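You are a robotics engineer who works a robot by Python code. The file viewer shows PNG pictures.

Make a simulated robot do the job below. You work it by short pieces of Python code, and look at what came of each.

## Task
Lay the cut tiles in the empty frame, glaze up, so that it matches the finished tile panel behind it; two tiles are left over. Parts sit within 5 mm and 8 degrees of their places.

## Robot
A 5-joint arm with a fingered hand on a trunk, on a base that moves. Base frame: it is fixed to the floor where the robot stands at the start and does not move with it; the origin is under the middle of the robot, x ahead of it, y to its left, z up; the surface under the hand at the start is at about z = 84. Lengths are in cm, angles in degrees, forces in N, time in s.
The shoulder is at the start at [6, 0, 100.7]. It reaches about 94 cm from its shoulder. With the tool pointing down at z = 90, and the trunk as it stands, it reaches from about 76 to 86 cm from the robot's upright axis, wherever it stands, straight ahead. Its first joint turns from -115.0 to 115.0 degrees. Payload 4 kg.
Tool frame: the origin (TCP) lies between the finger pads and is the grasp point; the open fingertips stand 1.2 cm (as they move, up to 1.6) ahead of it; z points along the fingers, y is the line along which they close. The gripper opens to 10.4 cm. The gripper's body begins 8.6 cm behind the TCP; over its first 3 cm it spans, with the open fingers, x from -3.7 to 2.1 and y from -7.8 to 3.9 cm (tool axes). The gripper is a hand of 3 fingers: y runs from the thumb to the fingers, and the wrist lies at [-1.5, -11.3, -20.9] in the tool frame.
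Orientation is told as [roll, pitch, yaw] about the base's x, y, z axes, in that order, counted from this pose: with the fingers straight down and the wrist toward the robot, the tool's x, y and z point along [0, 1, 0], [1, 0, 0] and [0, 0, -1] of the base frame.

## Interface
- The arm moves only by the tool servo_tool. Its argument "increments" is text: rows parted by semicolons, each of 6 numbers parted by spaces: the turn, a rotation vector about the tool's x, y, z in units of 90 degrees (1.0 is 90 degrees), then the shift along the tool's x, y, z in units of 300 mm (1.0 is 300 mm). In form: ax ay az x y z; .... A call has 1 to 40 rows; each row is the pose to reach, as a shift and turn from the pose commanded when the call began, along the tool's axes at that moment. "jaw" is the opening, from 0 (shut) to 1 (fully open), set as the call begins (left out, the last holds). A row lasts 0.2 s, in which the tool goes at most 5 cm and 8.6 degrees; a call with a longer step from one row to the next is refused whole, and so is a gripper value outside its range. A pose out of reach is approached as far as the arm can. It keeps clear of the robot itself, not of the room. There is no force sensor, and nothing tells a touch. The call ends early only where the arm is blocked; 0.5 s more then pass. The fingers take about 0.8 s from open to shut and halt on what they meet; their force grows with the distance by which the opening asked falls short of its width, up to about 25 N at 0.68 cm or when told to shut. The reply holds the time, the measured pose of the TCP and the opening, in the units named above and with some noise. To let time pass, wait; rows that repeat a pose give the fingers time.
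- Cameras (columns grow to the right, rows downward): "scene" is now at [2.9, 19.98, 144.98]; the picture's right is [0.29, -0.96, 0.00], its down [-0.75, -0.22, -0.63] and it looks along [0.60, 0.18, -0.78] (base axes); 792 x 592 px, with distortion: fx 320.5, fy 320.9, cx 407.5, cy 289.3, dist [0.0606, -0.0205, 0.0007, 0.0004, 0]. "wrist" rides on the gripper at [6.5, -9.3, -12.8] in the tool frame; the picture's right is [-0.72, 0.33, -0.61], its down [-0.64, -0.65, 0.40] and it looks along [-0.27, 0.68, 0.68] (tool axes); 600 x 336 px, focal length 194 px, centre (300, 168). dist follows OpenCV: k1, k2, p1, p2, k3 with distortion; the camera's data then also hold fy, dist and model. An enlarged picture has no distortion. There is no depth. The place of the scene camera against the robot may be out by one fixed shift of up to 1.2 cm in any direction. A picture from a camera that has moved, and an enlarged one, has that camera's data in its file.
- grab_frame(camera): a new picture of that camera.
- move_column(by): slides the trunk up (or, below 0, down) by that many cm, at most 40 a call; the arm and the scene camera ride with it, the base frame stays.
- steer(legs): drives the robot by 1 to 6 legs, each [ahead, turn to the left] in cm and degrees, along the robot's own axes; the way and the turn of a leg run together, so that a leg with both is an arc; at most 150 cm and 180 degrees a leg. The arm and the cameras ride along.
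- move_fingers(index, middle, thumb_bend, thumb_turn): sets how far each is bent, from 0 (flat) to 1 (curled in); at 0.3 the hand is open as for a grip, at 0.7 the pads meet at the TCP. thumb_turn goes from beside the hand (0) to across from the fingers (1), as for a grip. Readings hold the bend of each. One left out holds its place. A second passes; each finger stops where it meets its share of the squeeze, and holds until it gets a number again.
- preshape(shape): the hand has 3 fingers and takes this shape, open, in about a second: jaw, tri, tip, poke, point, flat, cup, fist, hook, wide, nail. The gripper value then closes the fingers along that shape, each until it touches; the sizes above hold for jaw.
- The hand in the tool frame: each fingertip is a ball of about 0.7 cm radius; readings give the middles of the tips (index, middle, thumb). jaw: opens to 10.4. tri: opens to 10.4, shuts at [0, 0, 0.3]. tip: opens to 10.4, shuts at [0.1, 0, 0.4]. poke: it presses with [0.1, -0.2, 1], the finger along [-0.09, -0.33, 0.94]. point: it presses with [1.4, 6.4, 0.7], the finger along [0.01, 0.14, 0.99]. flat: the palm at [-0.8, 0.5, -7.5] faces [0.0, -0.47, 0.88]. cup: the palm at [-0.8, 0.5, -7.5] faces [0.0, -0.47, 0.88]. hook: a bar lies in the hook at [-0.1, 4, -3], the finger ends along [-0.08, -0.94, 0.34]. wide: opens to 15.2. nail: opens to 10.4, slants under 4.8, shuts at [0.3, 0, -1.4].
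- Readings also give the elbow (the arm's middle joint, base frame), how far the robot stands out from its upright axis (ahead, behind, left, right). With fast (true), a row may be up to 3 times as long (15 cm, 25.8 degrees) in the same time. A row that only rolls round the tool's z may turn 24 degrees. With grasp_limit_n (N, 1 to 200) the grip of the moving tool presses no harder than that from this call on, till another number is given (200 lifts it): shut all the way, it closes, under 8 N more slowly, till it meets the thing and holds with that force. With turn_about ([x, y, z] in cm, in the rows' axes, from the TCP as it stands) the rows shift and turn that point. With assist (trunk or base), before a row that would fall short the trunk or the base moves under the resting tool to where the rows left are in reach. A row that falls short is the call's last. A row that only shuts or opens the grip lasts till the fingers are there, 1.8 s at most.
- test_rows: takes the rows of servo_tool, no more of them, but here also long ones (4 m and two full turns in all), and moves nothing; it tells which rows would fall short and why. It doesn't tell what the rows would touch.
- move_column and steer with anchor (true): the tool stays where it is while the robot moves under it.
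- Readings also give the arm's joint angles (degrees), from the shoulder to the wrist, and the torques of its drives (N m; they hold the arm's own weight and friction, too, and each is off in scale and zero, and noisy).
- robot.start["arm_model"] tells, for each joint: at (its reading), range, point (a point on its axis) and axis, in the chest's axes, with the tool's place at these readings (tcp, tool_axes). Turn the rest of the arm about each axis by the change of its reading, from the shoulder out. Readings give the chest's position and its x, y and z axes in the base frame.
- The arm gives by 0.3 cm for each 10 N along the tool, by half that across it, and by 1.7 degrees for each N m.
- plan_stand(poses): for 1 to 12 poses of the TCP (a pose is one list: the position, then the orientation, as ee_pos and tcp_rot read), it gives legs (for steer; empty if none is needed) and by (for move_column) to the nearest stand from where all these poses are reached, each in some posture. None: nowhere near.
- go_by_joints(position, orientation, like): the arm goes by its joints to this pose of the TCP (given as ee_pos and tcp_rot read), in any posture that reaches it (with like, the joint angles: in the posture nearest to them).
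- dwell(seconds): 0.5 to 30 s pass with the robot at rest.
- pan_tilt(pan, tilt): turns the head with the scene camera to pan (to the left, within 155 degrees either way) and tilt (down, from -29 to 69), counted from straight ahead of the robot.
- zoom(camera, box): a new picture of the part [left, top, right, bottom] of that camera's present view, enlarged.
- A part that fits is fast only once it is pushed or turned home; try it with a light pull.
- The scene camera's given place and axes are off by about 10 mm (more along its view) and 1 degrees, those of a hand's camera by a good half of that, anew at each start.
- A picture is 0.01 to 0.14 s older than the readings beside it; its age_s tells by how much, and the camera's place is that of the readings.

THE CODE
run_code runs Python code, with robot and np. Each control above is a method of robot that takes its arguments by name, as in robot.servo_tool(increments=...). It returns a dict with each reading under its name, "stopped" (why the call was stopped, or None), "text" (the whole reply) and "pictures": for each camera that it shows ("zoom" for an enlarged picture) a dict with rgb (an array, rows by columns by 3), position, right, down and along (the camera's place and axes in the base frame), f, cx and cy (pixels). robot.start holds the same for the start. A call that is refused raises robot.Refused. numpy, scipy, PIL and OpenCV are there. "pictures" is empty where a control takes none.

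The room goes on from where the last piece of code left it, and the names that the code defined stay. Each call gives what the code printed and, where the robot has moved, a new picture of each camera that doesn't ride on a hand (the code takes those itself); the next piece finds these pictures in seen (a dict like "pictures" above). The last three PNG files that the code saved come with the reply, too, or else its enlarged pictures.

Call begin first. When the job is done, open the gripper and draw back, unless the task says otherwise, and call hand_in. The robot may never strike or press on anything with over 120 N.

Request:
begin()

```text
The code runs in /workdir/runs/start0.
time: 0.0
ee_pos: [36.57, 23.37, 101.88]
tcp_rot: [0.4, 0.1, 34.6]
finger_gap: 10.36
shape: jaw
bend: [0.3, 0.3, 0.3, 0.97]
fingertips: [[0.59, 5.77, 0.27], [-1.15, 5.91, 0.4], [-0.01, -5.94, 0.21]]
joint angles: [-35.2, -17.6, 0.0, 132.1, 0.0, 28.5, 0.7]
joint torques: [0.15, -6.42, -0.36, -10.2, 0.01, -0.47, 0.15]
elbow: [0.44, -3.85, 134.31]
trunk travel left (down, up): [-52.0, 47.0]
robot x, y, heading: [-0.02, -0.12, 0.0]
stands out: [43.9, 28.6, 32.6, 32.6]
chest position: [-0.05, -0.02, 100.73]
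chest axes: [[1.0, 0.0, 0.0], [0.0, 1.0, -0.0001], [0.0, 0.0001, 1.0]]
head pan, tilt: [16.7, 51.1]
at 0 s; pictures: scene
```

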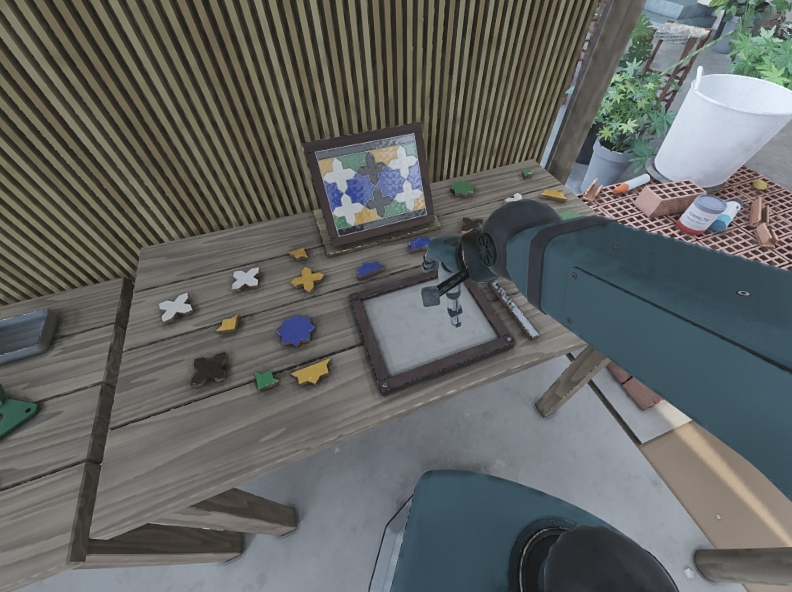

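```python
import numpy as np, cv2, json
from PIL import Image
def show(d, ind=0):
    for k,v in d.items():
        if isinstance(v,dict):
            print(' '*ind,k,':'); show(v,ind+2)
        elif isinstance(v,np.ndarray) and v.size>30:
            print(' '*ind,k,v.shape)
        else: print(' '*ind,k,v)
show(robot.start)
z=robot.zoom(camera='scene',box=[290,110,460,260])
show(z)
Image.fromarray(z['pictures']['zoom']['rgb']).save('a.png')
w=robot.grab_frame(camera='wrist')
Image.fromarray(w['pictures']['wrist']['rgb']).save('b.png')
show(w)
```

```text
stopped None
 text time: 0.0
ee_pos: [36.57, 23.37, 101.88]
tcp_rot: [0.4, 0.1, 34.6]
finger_gap: 10.36
shape: jaw
bend: [0.3, 0.3, 0.3, 0.97]
fingertips: [[0.59, 5.77, 0.27], [-1.15, 5.91, 0.4], [-0.01, -5.94, 0.21]]
joint angles: [-35.2, -17.6, 0.0, 132.1, 0.0, 28.5, 0.7]
joint torques: [0.15, -6.42, -0.36, -10.2, 0.01, -0.47, 0.15]
elbow: [0.44, -3.85, 134.31]
trunk travel left (down, up): [-52.0, 47.0]
robot x, y, heading: [-0.02, -0.12, 0.0]
stands out: [43.9, 28.6, 32.6, 32.6]
chest position: [-0.05, -0.02, 100.73]
chest axes: [[1.0, 0.0, 0.0], [0.0, 1.0, -0.0001], [0.0, 0.0001, 1.0]]
head pan, tilt: [16.7, 51.1]
 time 0.0
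 ee_pos [36.57, 23.37, 101.88]
 tcp_rot [0.4, 0.1, 34.6]
 finger_gap 10.36
 shape jaw
 bend [0.3, 0.3, 0.3, 0.97]
 fingertips [[0.59, 5.77, 0.27], [-1.15, 5.91, 0.4], [-0.01, -5.94, 0.21]]
 joint angles [-35.2, -17.6, 0.0, 132.1, 0.0, 28.5, 0.7]
 joint torques [0.15, -6.42, -0.36, -10.2, 0.01, -0.47, 0.15]
 elbow [0.44, -3.85, 134.31]
 trunk travel left (down, up) [-52.0, 47.0]
 robot x, y, heading [-0.02, -0.12, 0.0]
 stands out [43.9, 28.6, 32.6, 32.6]
 chest position [-0.05, -0.02, 100.73]
 chest axes [[1.0, 0.0, 0.0], [0.0, 1.0, -0.0001], [0.0, 0.0001, 1.0]]
 head pan, tilt [16.7, 51.1]
 pictures :
   scene :
     position [  2.9   19.98 144.98]
     right [ 2.875e-01 -9.578e-01  1.000e-04]
     down [-0.7457 -0.2239 -0.6275]
     along [ 0.601   0.1803 -0.7786]
     f 320.5
     cx 407.5
     cy 289.3
     fy 320.9
     dist [ 0.0606 -0.0205  0.0007  0.0004  0.    ]
     model radial
     age_s 0.036
     rgb (592, 792, 3)
   wrist :
     position [ 25.28  23.46 114.76]
     right [ 0.6795 -0.4088  0.6092]
     down [-0.174  -0.8965 -0.4074]
     along [ 0.7127  0.1708 -0.6804]
     f 193.5
     cx 300.0
     cy 168.0
     age_s 0.02
     rgb (336, 600, 3)
 arm_model :
   at [-35.17, -17.6, 0.0, 132.11, 0.0, 28.48, 0.65]
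   range [[-112.0, 112.0], [-18.0, 155.0], [0.0, 0.0], [2.0, 147.0], [0.0, 0.0], [-115.0, 115.0], [-172.0, 172.0]]
   point [[6.0, -0.01, -9.99], [6.0, -0.01, 0.01], [3.49, -1.78, 9.71], [0.53, -3.87, 33.48], [10.23, 2.97, 32.18], [28.17, 15.61, 22.17], [31.61, 18.03, 16.58]]
   axis [[0.0, 0.0001, -1.0], [-0.576, 0.8175, 0.0001], [0.0, 0.0, 0.0], [-0.576, 0.8175, 0.0001], [0.0, 0.0, 0.0], [-0.576, 0.8175, 0.0001], [0.492, 0.3467, -0.7986]]
   slides [False, False, False, False, False, False, False]
   tcp [36.56, 23.42, 1.26]
   tool_axes [[-0.5685, 0.8226, 0.0069], [0.8226, 0.5686, 0.0], [-0.0039, 0.0057, -1.0]]
 stopped None
 text 3.99 times; it has an f, cx and cy of its own
 3.99 times; it has an f, cx and cy of its own 
 pictures :
   zoom :
     position [  2.9   19.98 144.98]
     right [ 2.875e-01 -9.578e-01  1.000e-04]
     down [-0.7457 -0.2239 -0.6275]
     along [ 0.601   0.1803 -0.7786]
     f 1279.3
     cx 524.0
     cy 703.7
     age_s 0.036
     rgb (588, 792, 3)
 stopped None
 text taken
 taken 
 pictures :
   wrist :
     position [ 25.28  23.46 114.76]
     right [ 0.6795 -0.4088  0.6092]
     down [-0.174  -0.8965 -0.4074]
     along [ 0.7127  0.1708 -0.6804]
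     f 193.5
     cx 300.0
     cy 168.0
     age_s 0.02
     rgb (336, 600, 3)
at 0 s; pictures: a.png, b.png
```

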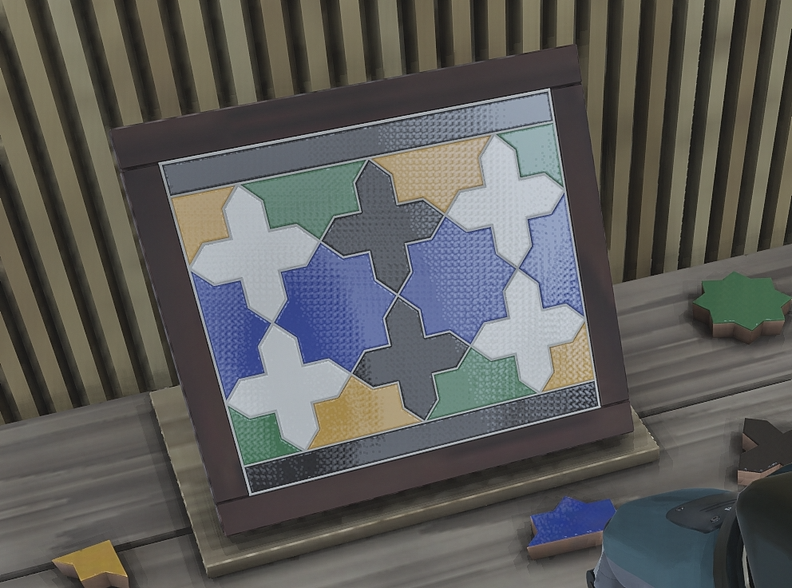

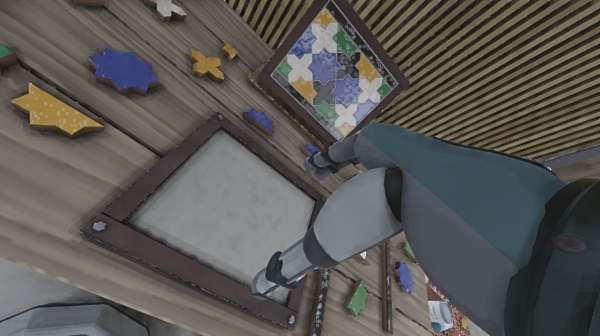

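```python
import time
from scipy.spatial.transform import Rotation as Ro
def proj(c,P):
    P=np.asarray(P,float); d=P-np.array(c['position'])
    x=d@np.array(c['right']); y=d@np.array(c['down']); z=d@np.array(c['along'])
    x=x/z; y=y/z
    if c.get('dist') is not None:
        k1,k2,p1,p2,k3=c['dist']; r2=x*x+y*y; g=1+k1*r2+k2*r2**2+k3*r2**3
        x,y=x*g+2*p1*x*y+p2*(r2+2*x*x), y*g+p1*(r2+2*y*y)+2*p2*x*y
    return np.stack([c['f']*x+c['cx'], c.get('fy',c['f'])*y+c['cy']],-1)
def ray(c,uv):
    uv=np.asarray(uv,float).reshape(-1,2)
    K=np.array([[c['f'],0,c['cx']],[0,c.get('fy',c['f']),c['cy']],[0,0,1]])
    D=np.array(c['dist'],float) if c.get('dist') is not None else np.zeros(5)
    n=cv2.undistortPoints(uv.reshape(-1,1,2),K,D).reshape(-1,2)
    return n[:,:1]*np.array(c['right'])+n[:,1:]*np.array(c['down'])+np.array(c['along'])
def back(c,uv,z):
    d=ray(c,uv); p=np.array(c['position']); t=(z-p[2])/d[:,2]
    return p+d*t[:,None]
def topview(c,x0,x1,y0,y1,z,s=10):
    # up = +x, left = +y
    xs=np.arange(x1,x0,-1/s); ys=np.arange(y1,y0,-1/s)
    X,Y=np.meshgrid(xs,ys,indexing='ij')
    uv=proj(c,np.stack([X,Y,np.full_like(X,z)],-1)).astype(np.float32)
    return cv2.remap(c['rgb'],uv[...,0],uv[...,1],cv2.INTER_CUBIC)
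def save(a,n): Image.fromarray(a).save(n)
c=robot.start['pictures']['scene']
t=topview(c,10,90,-30,90,84,8)
for x in range(10,91,10):
    cv2.line(t,(0,(90-x)*8),(t.shape[1],(90-x)*8),(255,255,0),1); cv2.putText(t,str(x),(2,(90-x)*8-2),0,0.4,(255,255,0))
for y in range(-30,91,10):
    cv2.line(t,((90-y)*8,0),((90-y)*8,t.shape[0]),(255,255,0),1); cv2.putText(t,str(y),((90-y)*8+2,12),0,0.4,(255,255,0))
save(t,'a.png')
z=robot.zoom(camera='scene',box=[150,230,350,400]); save(z['pictures']['zoom']['rgb'],'b.png')
z=robot.zoom(camera='scene',box=[340,240,560,400]); save(z['pictures']['zoom']['rgb'],'c.png')
```

```text
at 0 s; pictures: a.png, b.png, c.png
```

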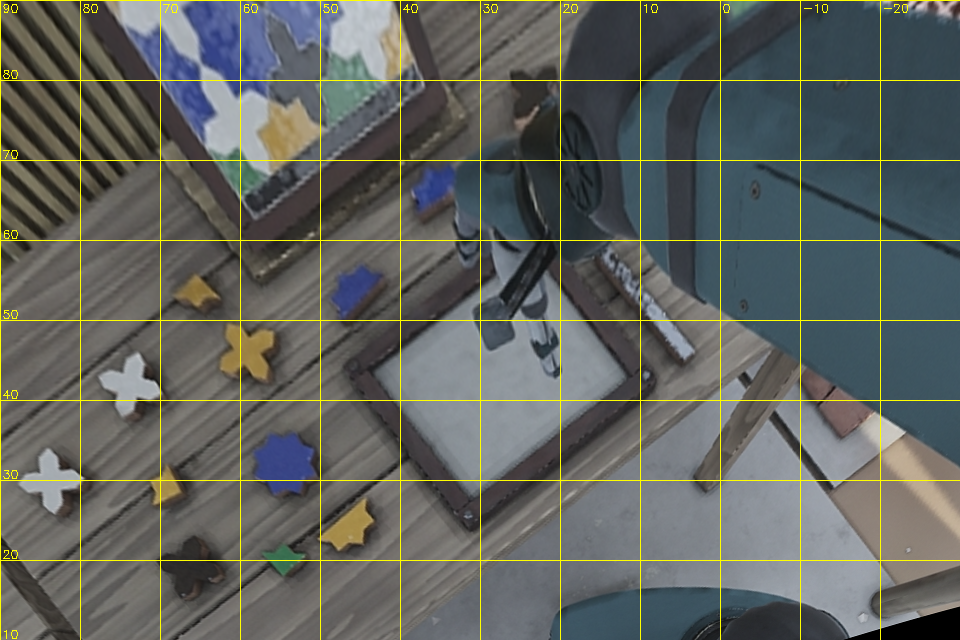

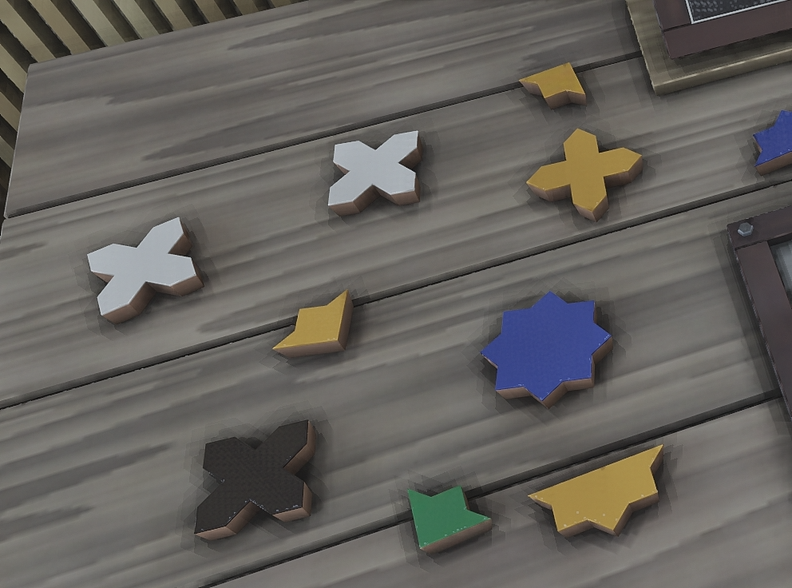

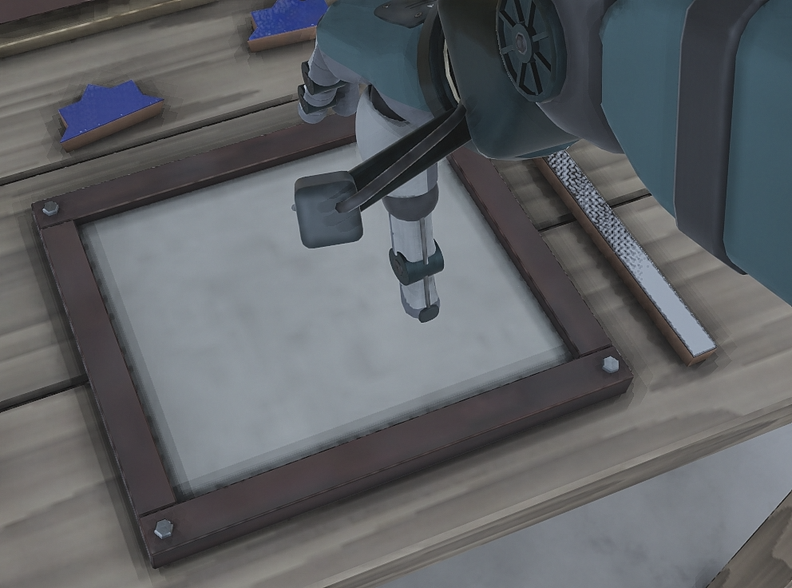

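```python
AM=robot.start['arm_model']
q0=np.array(AM['at']); PT=np.array(AM['point']); AX=np.array(AM['axis']); RG=np.array(AM['range'])
JI=[0,1,3,5,6]
def fk(q5):
    q=q0.copy(); q[JI]=q5
    R=np.eye(3); t=np.zeros(3)
    for i in JI:
        Ri=Ro.from_rotvec(AX[i]/np.linalg.norm(AX[i])*np.radians(q[i]-q0[i])).as_matrix()
        t=t+R@(PT[i]-Ri@PT[i]); R=R@Ri
    return R@np.array(AM['tcp'])+t, R@np.array(AM['tool_axes']).T
R0=np.array([[0,1,0],[1,0,0],[0,0,-1.]]).T
def rpy2R(r): return Ro.from_euler('xyz',r,degrees=True).as_matrix()@R0
def R2rpy(R): return Ro.from_matrix(R@R0.T).as_euler('xyz',degrees=True)
print(fk([0,-17.6,132.11,28.48,0]))
print(R2rpy(fk(q0[JI])[1]))
for i in JI:
    print(i, np.hypot(PT[i][0]-6,PT[i][1]), PT[i][2])
ims=[]
for pan,tilt in [(-40,60),(-110,55),(70,60),(140,55)]:
    r=robot.pan_tilt(pan=pan,tilt=tilt)
    ims.append(r['pictures']['scene'])
look0=ims
a=np.vstack([np.hstack([ims[0]['rgb'],ims[1]['rgb']]),np.hstack([ims[2]['rgb'],ims[3]['rgb']])])
save(a,'a.png')
r=robot.pan_tilt(pan=16.7,tilt=51)
print(r['text'])
for c in ims: print(c['position'])
```

```text
(array([44.46369529,  1.499956  ,  1.24733302]), array([[ 4.37051582e-05,  9.99988359e-01,  6.10900014e-06],
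       [ 9.99955304e-01,  3.85595001e-05,  9.66128367e-05],
       [ 9.06366242e-05, -2.67667074e-05, -1.00002385e+00]]))
[ 3.95532665e-01 -9.25653102e-04  3.46507550e+01]
0 0.01 -9.99
1 0.01 0.01
3 6.700582064268745 33.48
5 27.11422136075458 22.17
6 31.320169220487937 16.58
Traceback (most recent call last):
  File "code3", line 22, in <module>
    ims.append(r['pictures']['scene'])
               ~~~~~~~~~~~~~^^^^^^^^^
KeyError: 'scene'
at 2 s; pictures: scene
```

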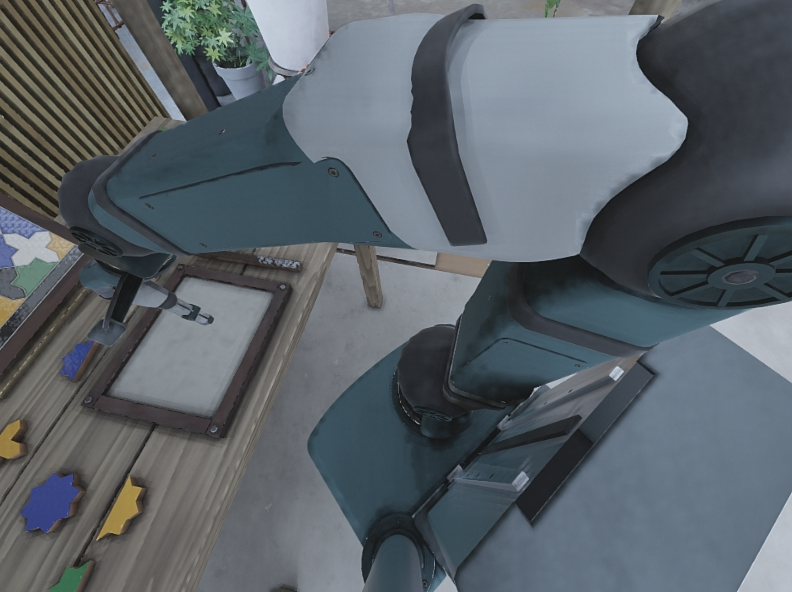

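```python
def grab(cam='scene'): return robot.grab_frame(camera=cam)['pictures'][cam]
ims=[]
for pan,tilt in [(-70,45),(-150,50),(70,55),(140,50)]:
    r=robot.pan_tilt(pan=pan,tilt=tilt)
    ims.append(grab())
look0=ims
a=np.vstack([np.hstack([ims[0]['rgb'],ims[1]['rgb']]),np.hstack([ims[2]['rgb'],ims[3]['rgb']])])
save(a,'a.png')
r=robot.pan_tilt(pan=16.7,tilt=51)
for c in ims: print(c['position'])
for b in [0,0.1,0.2,0.3,0.4,0.5,0.6,0.68]:
    r=robot.move_fingers(index=b,middle=b,thumb_bend=b,thumb_turn=1)
    print(b,r['bend'],r['fingertips'],r['finger_gap'])
r=robot.preshape(shape='nail'); print(r['text'])
```

```text
[ -2.57   7.85 146.03]
[-14.17  12.56 145.18]
[ -3.    25.54 144.37]
[-13.24  23.37 145.16]
0 [0.17, 0.05, 0.01, 0.98] [[0.9, 7.57, -0.6], [-1.09, 10.01, -1.38], [0.21, -7.89, -0.79]] 13.95
0.1 [0.09, 0.1, 0.12, 0.98] [[0.9, 8.52, -1.39], [-1.1, 9.28, -0.84], [0.11, -7.63, -0.61]] 14.61
0.2 [0.2, 0.2, 0.23, 0.97] [[0.7, 7.18, -0.28], [-1.11, 7.67, 0.06], [0.08, -6.84, -0.12]] 12.42
0.3 [0.33, 0.3, 0.34, 0.97] [[0.56, 5.4, 0.35], [-1.2, 5.88, 0.37], [-0.02, -6.04, 0.18]] 9.88
0.4 [0.3, 0.4, 0.39, 0.98] [[0.66, 5.71, 0.25], [-1.16, 4.61, 0.38], [-0.05, -4.71, 0.28]] 8.96
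0.5 [0.41, 0.5, 0.48, 1.0] [[0.65, 4.33, 0.58], [-1.12, 3.32, 0.4], [-0.03, -3.4, 0.34]] 6.29
0.6 [0.6, 0.6, 0.6, 1.0] [[0.64, 1.96, 0.44], [-1.11, 2.06, 0.34], [-0.01, -2.1, 0.29]] 2.7
0.68 [0.67, 0.68, 0.68, 1.0] [[0.57, 1.02, 0.42], [-1.18, 1.0, 0.39], [0.03, -1.1, 0.28]] 0.66
time: 21.6
ee_pos: [36.57, 23.37, 101.88]
tcp_rot: [0.4, 0.0, 34.6]
finger_gap: 9.94
shape: nail
bend: [0.33, 0.92, 0.31, 0.97]
fingertips: [[0.02, 5.35, 0.48], [-0.92, -0.54, -4.53], [-0.05, -5.85, 0.23]]
joint angles: [-35.2, -17.6, 0.0, 132.1, 0.0, 28.5, 0.7]
joint torques: [0.29, -6.46, -0.23, -10.23, -0.03, -0.44, 0.14]
elbow: [0.44, -3.85, 134.31]
trunk travel left (down, up): [-52.0, 47.0]
robot x, y, heading: [-0.02, -0.12, 0.0]
stands out: [42.2, 28.6, 32.6, 32.6]
chest position: [-0.05, -0.02, 100.73]
chest axes: [[1.0, 0.0, 0.0], [0.0, 1.0, -0.0001], [0.0, 0.0001, 1.0]]
head pan, tilt: [16.7, 51.0]
at 22 s; pictures: scene, a.png
```

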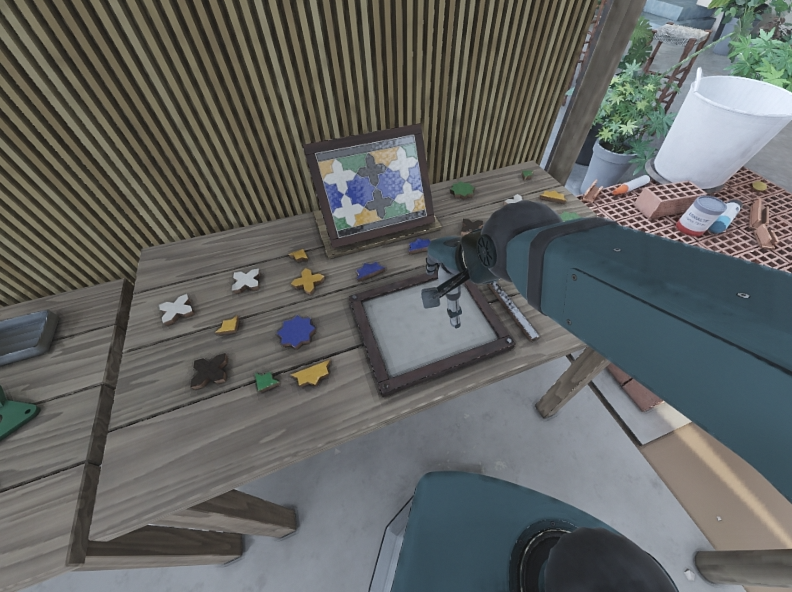

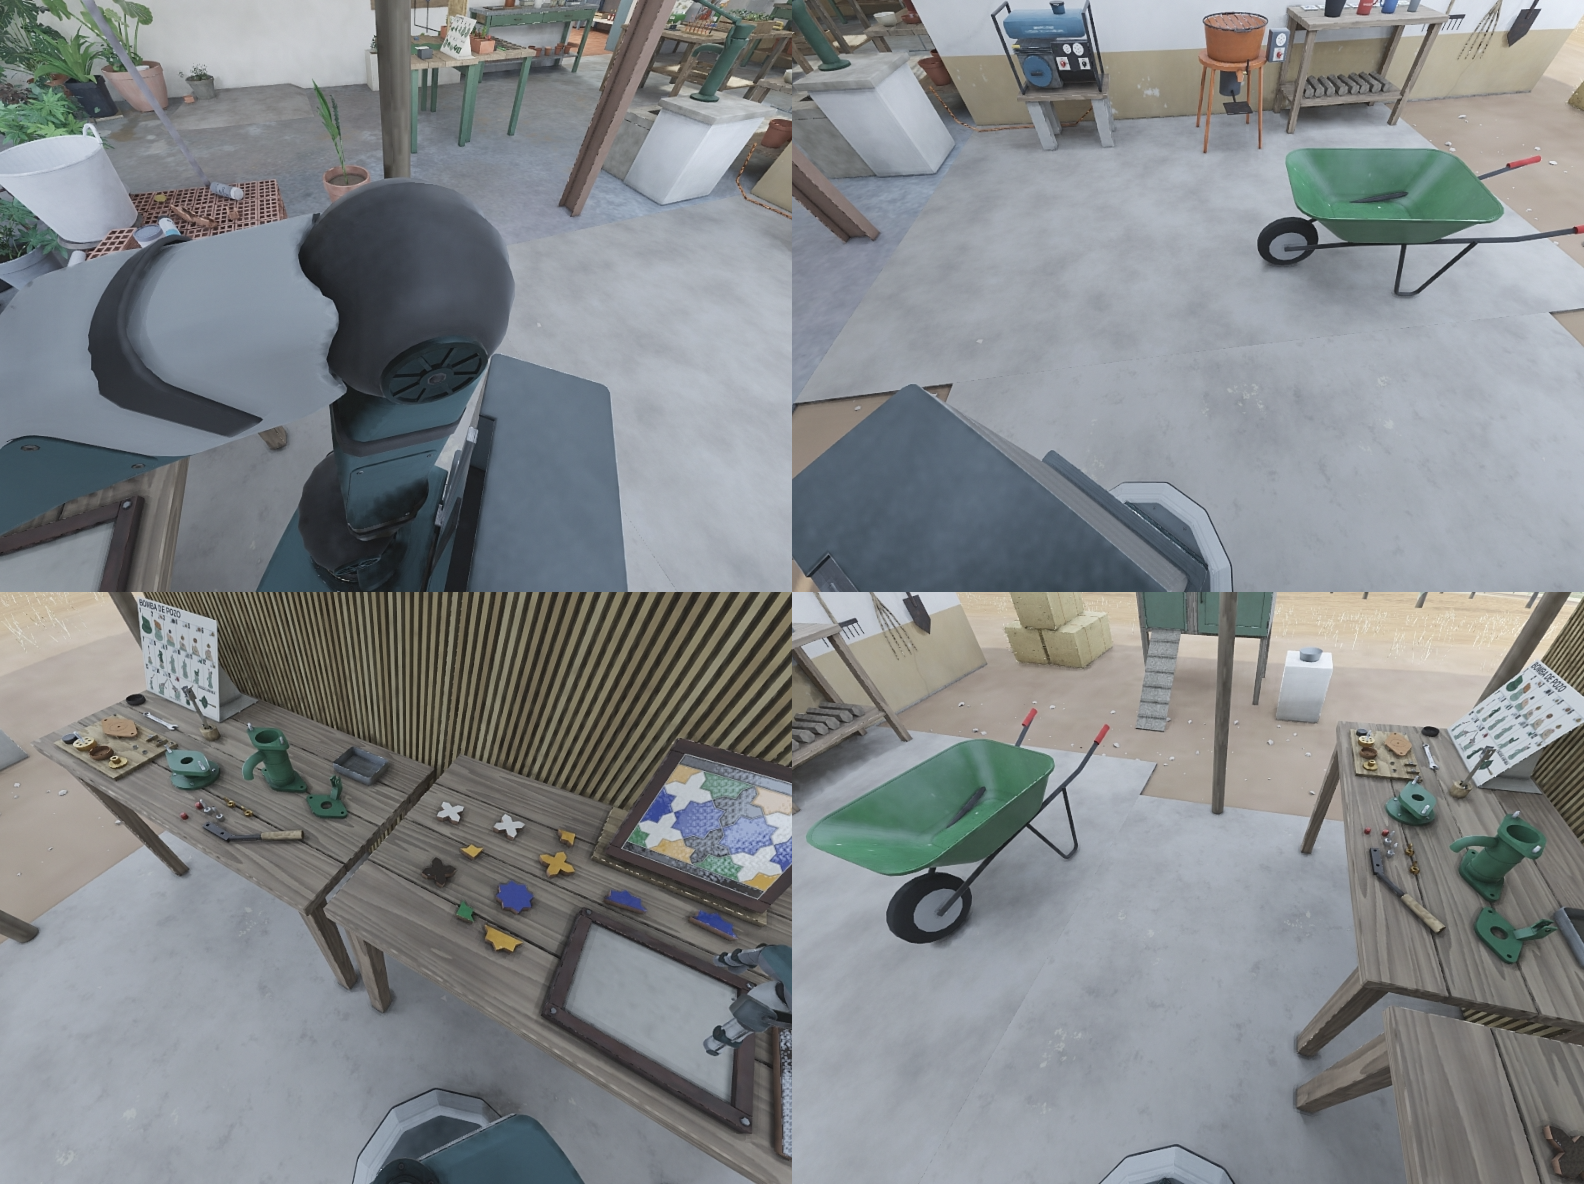

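```python
from scipy.optimize import least_squares
S={}
def upd(r):
    if 'ee_pos' in r: S.update({k:v for k,v in r.items() if k!='pictures'})
    return r
upd(r)
def chest():
    return np.array(S['chest position']), np.array(S['chest axes']).T
def curq(): return np.array(S['joint angles'])[JI]
def curpose(): return np.array(S['ee_pos']), rpy2R(S['tcp_rot'])
def ortho(R):
    u,s,v=np.linalg.svd(R); return u@v
def wfk(q,ch=None):
    cp,cR=ch if ch is not None else chest(); p,R=fk(q); return cp+cR@p, ortho(cR@R)
def ik(P,pitch=143.0,roll=0.0,ch=None,qs=None):
    qs=curq() if qs is None else qs
    def mk(x): return np.array([x[0],x[1],x[2],pitch-x[1]-x[2],roll])
    s=least_squares(lambda x: wfk(mk(x),ch)[0]-np.array(P), [qs[0],qs[1],np.clip(qs[2],20,140)])
    q=mk(s.x); ok=s.cost<1e-3 and np.all(q>=RG[JI,0]-.01) and np.all(q<=RG[JI,1]+.01)
    return q,ok
def rows_from(poses,p0,Rc):
    out=[]
    for p,R in poses:
        rv=Ro.from_matrix(Rc.T@R).as_rotvec()/(np.pi/2); d=Rc.T@(p-p0)/30
        out.append(' '.join('%.5f'%v for v in np.r_[rv,d]))
    return ';'.join(out)
def brief():
    print('t',S['time'],'ee',S['ee_pos'],S['tcp_rot'],'gap',S['finger_gap'],'q',np.round(curq(),1),'base',S['robot x, y, heading'],'chz',S['chest position'][2],'stop',S['stopped'])
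def moveq(qt,dp=3.5,da=6.0,**kw):
    qa=curq(); qt=np.array(qt,float)
    ps=[wfk(qa+(qt-qa)*s) for s in np.linspace(0,1,21)]
    L=max(np.linalg.norm(ps[i+1][0]-ps[i][0]) for i in range(20))*20
    A=max(np.degrees(Ro.from_matrix(ps[i][1].T@ps[i+1][1]).magnitude()) for i in range(20))*20
    n=max(1,int(np.ceil(max(L/dp,A/da))))
    ss=np.linspace(0,1,n+1)
    for k in range(0,n,25):
        p0,Rc=wfk(qa+(qt-qa)*ss[k])
        r=upd(robot.servo_tool(increments=rows_from([wfk(qa+(qt-qa)*s) for s in ss[k+1:k+26]],p0,Rc),**kw))
        if r['stopped']: print('STOP',r['text']); break
    return r
q=curq(); q[0]=50; q[4]=0; q[1]=-12; q[2]=120; q[3]=143-q[1]-q[2]
print(wfk(q)[0])
r=moveq(q); print(r['text']); print(wfk(curq())[0])
upd(robot.pan_tilt(pan=5,tilt=48))
c=grab(); c1=c
z=robot.zoom(camera='scene',box=[370,160,620,347]); save(z['pictures']['zoom']['rgb'],'b.png')
```

```text
[ 34.63321678 -31.8638608  106.37524518]
time: 26.2
ee_pos: [34.72, -31.78, 106.29]
tcp_rot: [0.0, 0.0, -50.0]
finger_gap: 10.01
shape: nail
bend: [0.32, 0.93, 0.33, 0.97]
fingertips: [[-0.05, 5.46, 0.45], [-0.84, -0.41, -4.68], [0.01, -5.86, 0.19]]
joint angles: [50.1, -12.1, 0.0, 120.1, 0.0, 35.1, 0.0]
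joint torques: [0.53, -8.57, -0.3, -10.68, -0.02, -0.44, 0.09]
elbow: [3.96, 2.63, 134.68]
joints allow a turn about the tool's z of: [0.0, 0.0]
trunk travel left (down, up): [-52.0, 47.0]
robot x, y, heading: [-0.02, -0.12, 0.0]
stands out: [39.2, 28.6, 32.6, 37.2]
chest position: [-0.04, -0.04, 100.73]
chest axes: [[1.0, 0.0, -0.0001], [0.0, 1.0, 0.0002], [0.0001, -0.0002, 1.0]]
head pan, tilt: [16.7, 51.0]
[ 34.52672283 -31.8620559  106.33650856]
at 27 s; pictures: scene, b.png
```

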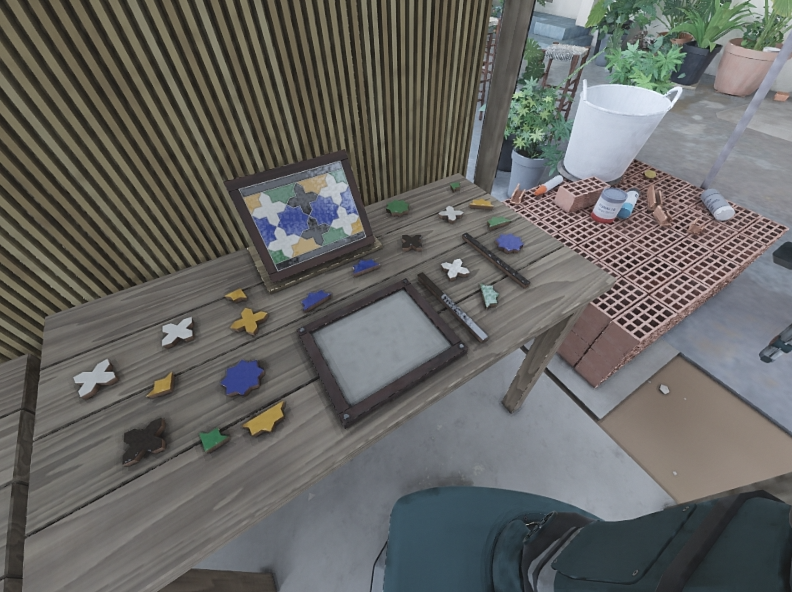

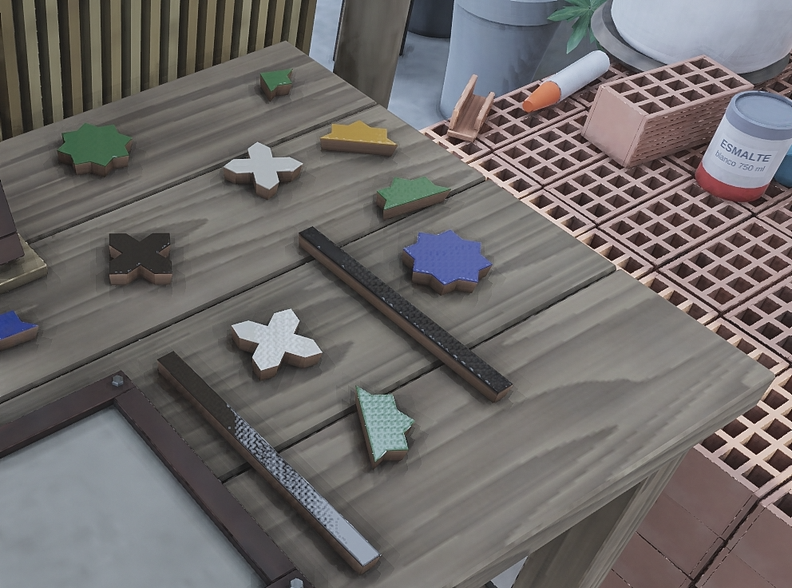

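```python
TH=np.radians(36.0)
EU=np.array([np.sin(TH),-np.cos(TH),0]); EV=np.array([np.cos(TH),np.sin(TH),0]); EZ=np.array([0,0,1.])
def T2W(u,v,z): 
    u,v,z=np.broadcast_arrays(np.asarray(u,float),np.asarray(v,float),np.asarray(z,float))
    return u[...,None]*EU+v[...,None]*EV+z[...,None]*EZ
def W2T(P):
    P=np.asarray(P,float); return np.stack([P@EU,P@EV,P[...,2]],-1)
def tv(c,u0,u1,v0,v1,z,s=10,mask=False):
    us=u0+(np.arange(int(round((u1-u0)*s)))+.5)/s; vs=v1-(np.arange(int(round((v1-v0)*s)))+.5)/s
    U,V=np.meshgrid(us,vs)
    uv=proj(c,T2W(U,V,z)).astype(np.float32)
    im=cv2.remap(c['rgb'],uv[...,0],uv[...,1],cv2.INTER_LINEAR)
    if mask:
        h,w=c['rgb'].shape[:2]
        return im,(uv[...,0]>1)&(uv[...,0]<w-2)&(uv[...,1]>1)&(uv[...,1]<h-2)
    return im
def zoomat(P,rad,cam='scene',c=None):
    c=grab(cam) if c is None else c
    P=np.array(P,float)
    pts=np.array([P+rad*np.array([np.cos(a),np.sin(a),0]) for a in np.linspace(0,6.28,16)]+[P+[0,0,2],P-[0,0,2]])
    uv=proj(c,pts); h,w=c['rgb'].shape[:2]
    lo=uv.min(0); hi=uv.max(0); ce=(lo+hi)/2
    hw=max((hi-lo)[0]/2,(hi-lo)[1]/2*w/h,w/12); hh=hw*h/w
    hw=min(hw,w/2-1); hh=min(hh,h/2-1)
    ce=np.clip(ce,[hw,hh],[w-hw,h-hh])
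    return robot.zoom(camera=cam,box=[int(ce[0]-hw),int(ce[1]-hh),int(ce[0]+hw),int(ce[1]+hh)])['pictures']['zoom']
def grid(im,u0,u1,v0,v1,s,step=10):
    im=im.copy()
    for u in np.arange(np.ceil(u0/step)*step,u1,step):
        x=int((u-u0)*s); cv2.line(im,(x,0),(x,8),(255,255,0),1); cv2.putText(im,'%g'%u,(x+2,18),0,0.4,(255,255,0))
        for v in np.arange(np.ceil(v0/step)*step,v1,step):
            cv2.drawMarker(im,(x,int((v1-v)*s)),(255,255,0),0,6,1)
    for v in np.arange(np.ceil(v0/step)*step,v1,step):
        y=int((v1-v)*s); cv2.putText(im,'%g'%v,(2,y-2),0,0.4,(255,255,0))
    return im
t0=time.time()
c=grab()
u0,u1,v0,v1,s=-70,65,25,95,12
mos=tv(c,u0,u1,v0,v1,85,s); zs=[]
for u in [-52,-26,0,26,50]:
    for v in [45,72]:
        z=zoomat(T2W(u,v,85),17,c=c); zs.append(z)
        im,m=tv(z,u0,u1,v0,v1,85,s,True); mos[m]=im[m]
save(grid(mos,u0,u1,v0,v1,s),'a.png'); print(time.time()-t0)
z=zoomat(T2W(0,47,85),17,c=c); save(z['rgb'],'b.png')
```

```text
21.41029167175293
at 27 s; pictures: a.png, b.png
```

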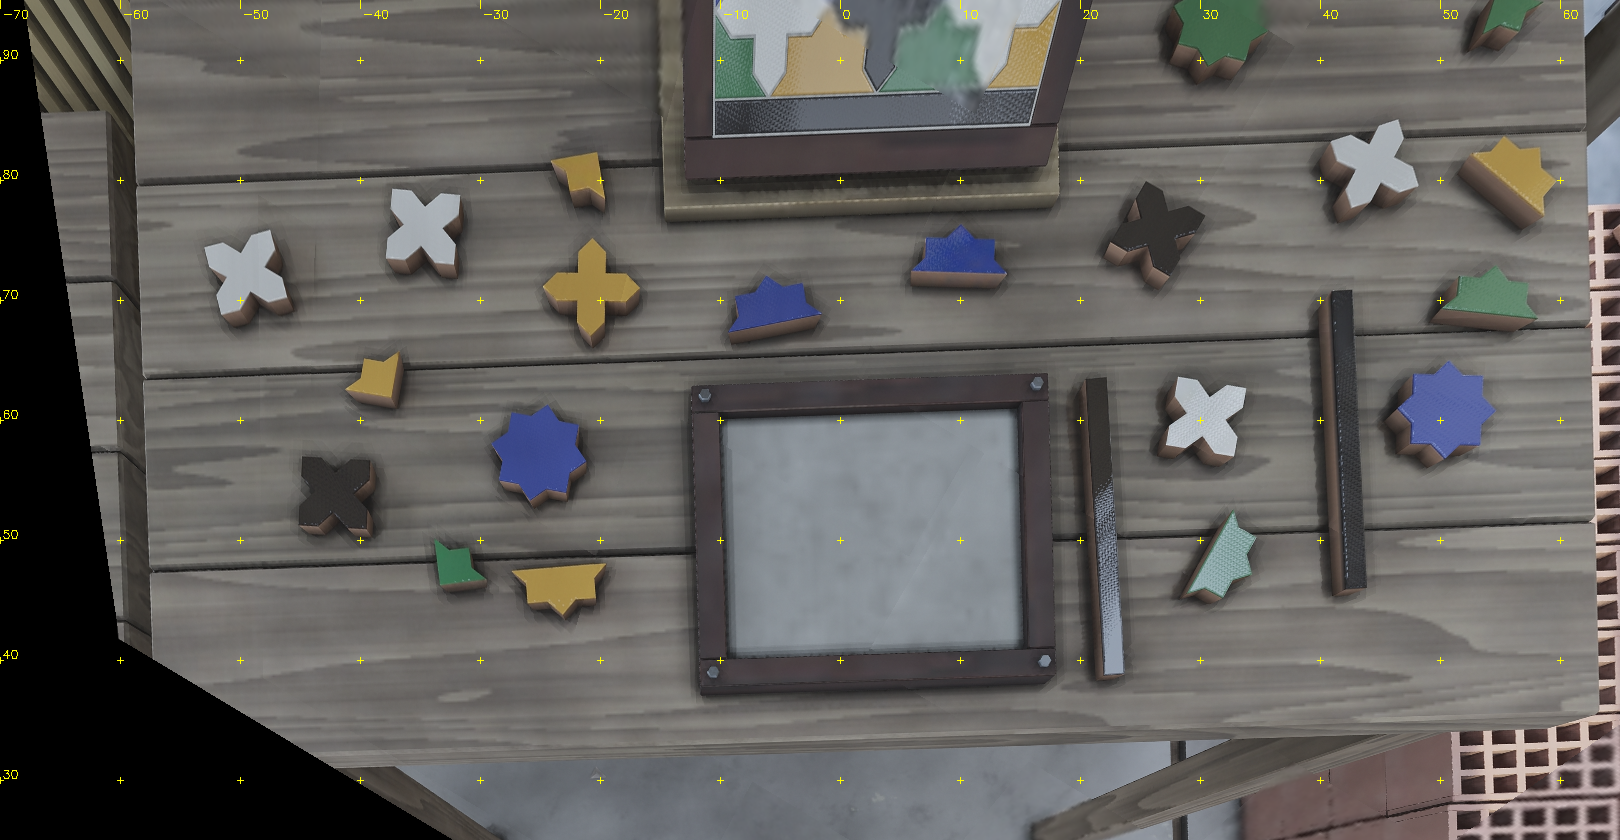

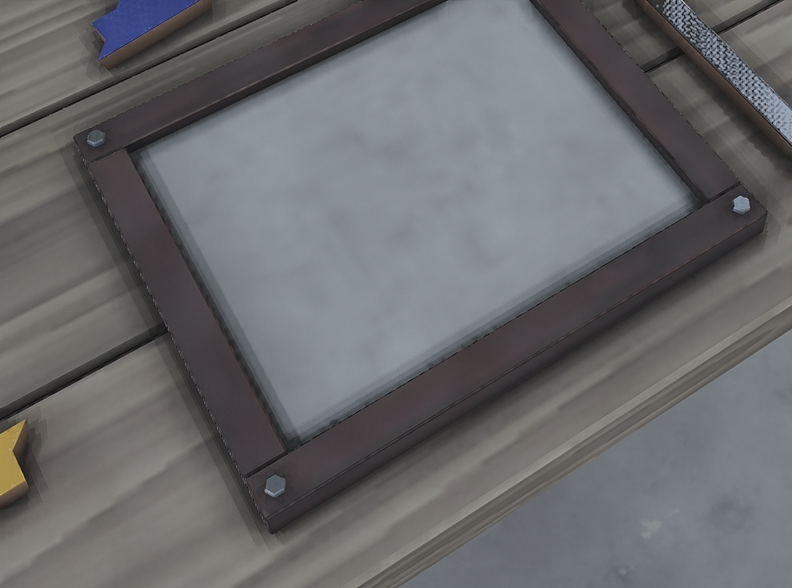

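```python
c=grab()
def tile2(ims,cols=2,sc=1.0):
    ims=[cv2.resize(i,None,fx=sc,fy=sc,interpolation=cv2.INTER_AREA) if sc!=1 else i for i in ims]
    h=max(i.shape[0] for i in ims); w=max(i.shape[1] for i in ims)
    rows=(len(ims)+cols-1)//cols
    out=np.zeros((h*rows,w*cols,3),np.uint8)
    for k,i in enumerate(ims): out[(k//cols)*h:(k//cols)*h+i.shape[0],(k%cols)*w:(k%cols)*w+i.shape[1]]=i
    return out
za=zoomat(T2W(-5,65,85),5,c=c); zb=zoomat(T2W(17,61,85),5,c=c)
save(tile2([za['rgb'],zb['rgb']]),'a.png')
upd(robot.pan_tilt(pan=-55,tilt=40))
ims=[]
for shp,j in [('tip',0.33),('nail',0.33),('jaw',0.33)]:
    upd(robot.preshape(shape=shp))
    r=upd(robot.servo_tool(increments='0 0 0 0 0 0',jaw=j)); print(shp,r['finger_gap'],r['fingertips'],r['bend'])
    w=grab('wrist'); uv=proj(w,np.array(S['ee_pos']))
    z=robot.zoom(camera='wrist',box=[int(uv[0]-100),int(uv[1]-70),int(uv[0]+100),int(uv[1]+42)])['pictures']['zoom']
    ims.append(z['rgb'])
save(tile2(ims),'b.png')
```

```text
tip 3.18 [[0.11, 1.73, 0.21], [-0.87, -0.46, -4.88], [0.08, -1.84, 0.07]] [0.64, 0.94, 0.58, 1.0]
nail 3.39 [[0.19, 2.38, -1.39], [-0.92, -0.44, -4.68], [0.26, -2.55, -1.41]] [0.68, 0.93, 0.49, 1.0]
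jaw 3.36 [[0.52, 2.16, 0.5], [-1.1, 2.44, 0.38], [0.02, -2.45, 0.37]] [0.59, 0.57, 0.57, 1.0]
at 37 s; pictures: scene, a.png, b.png
```

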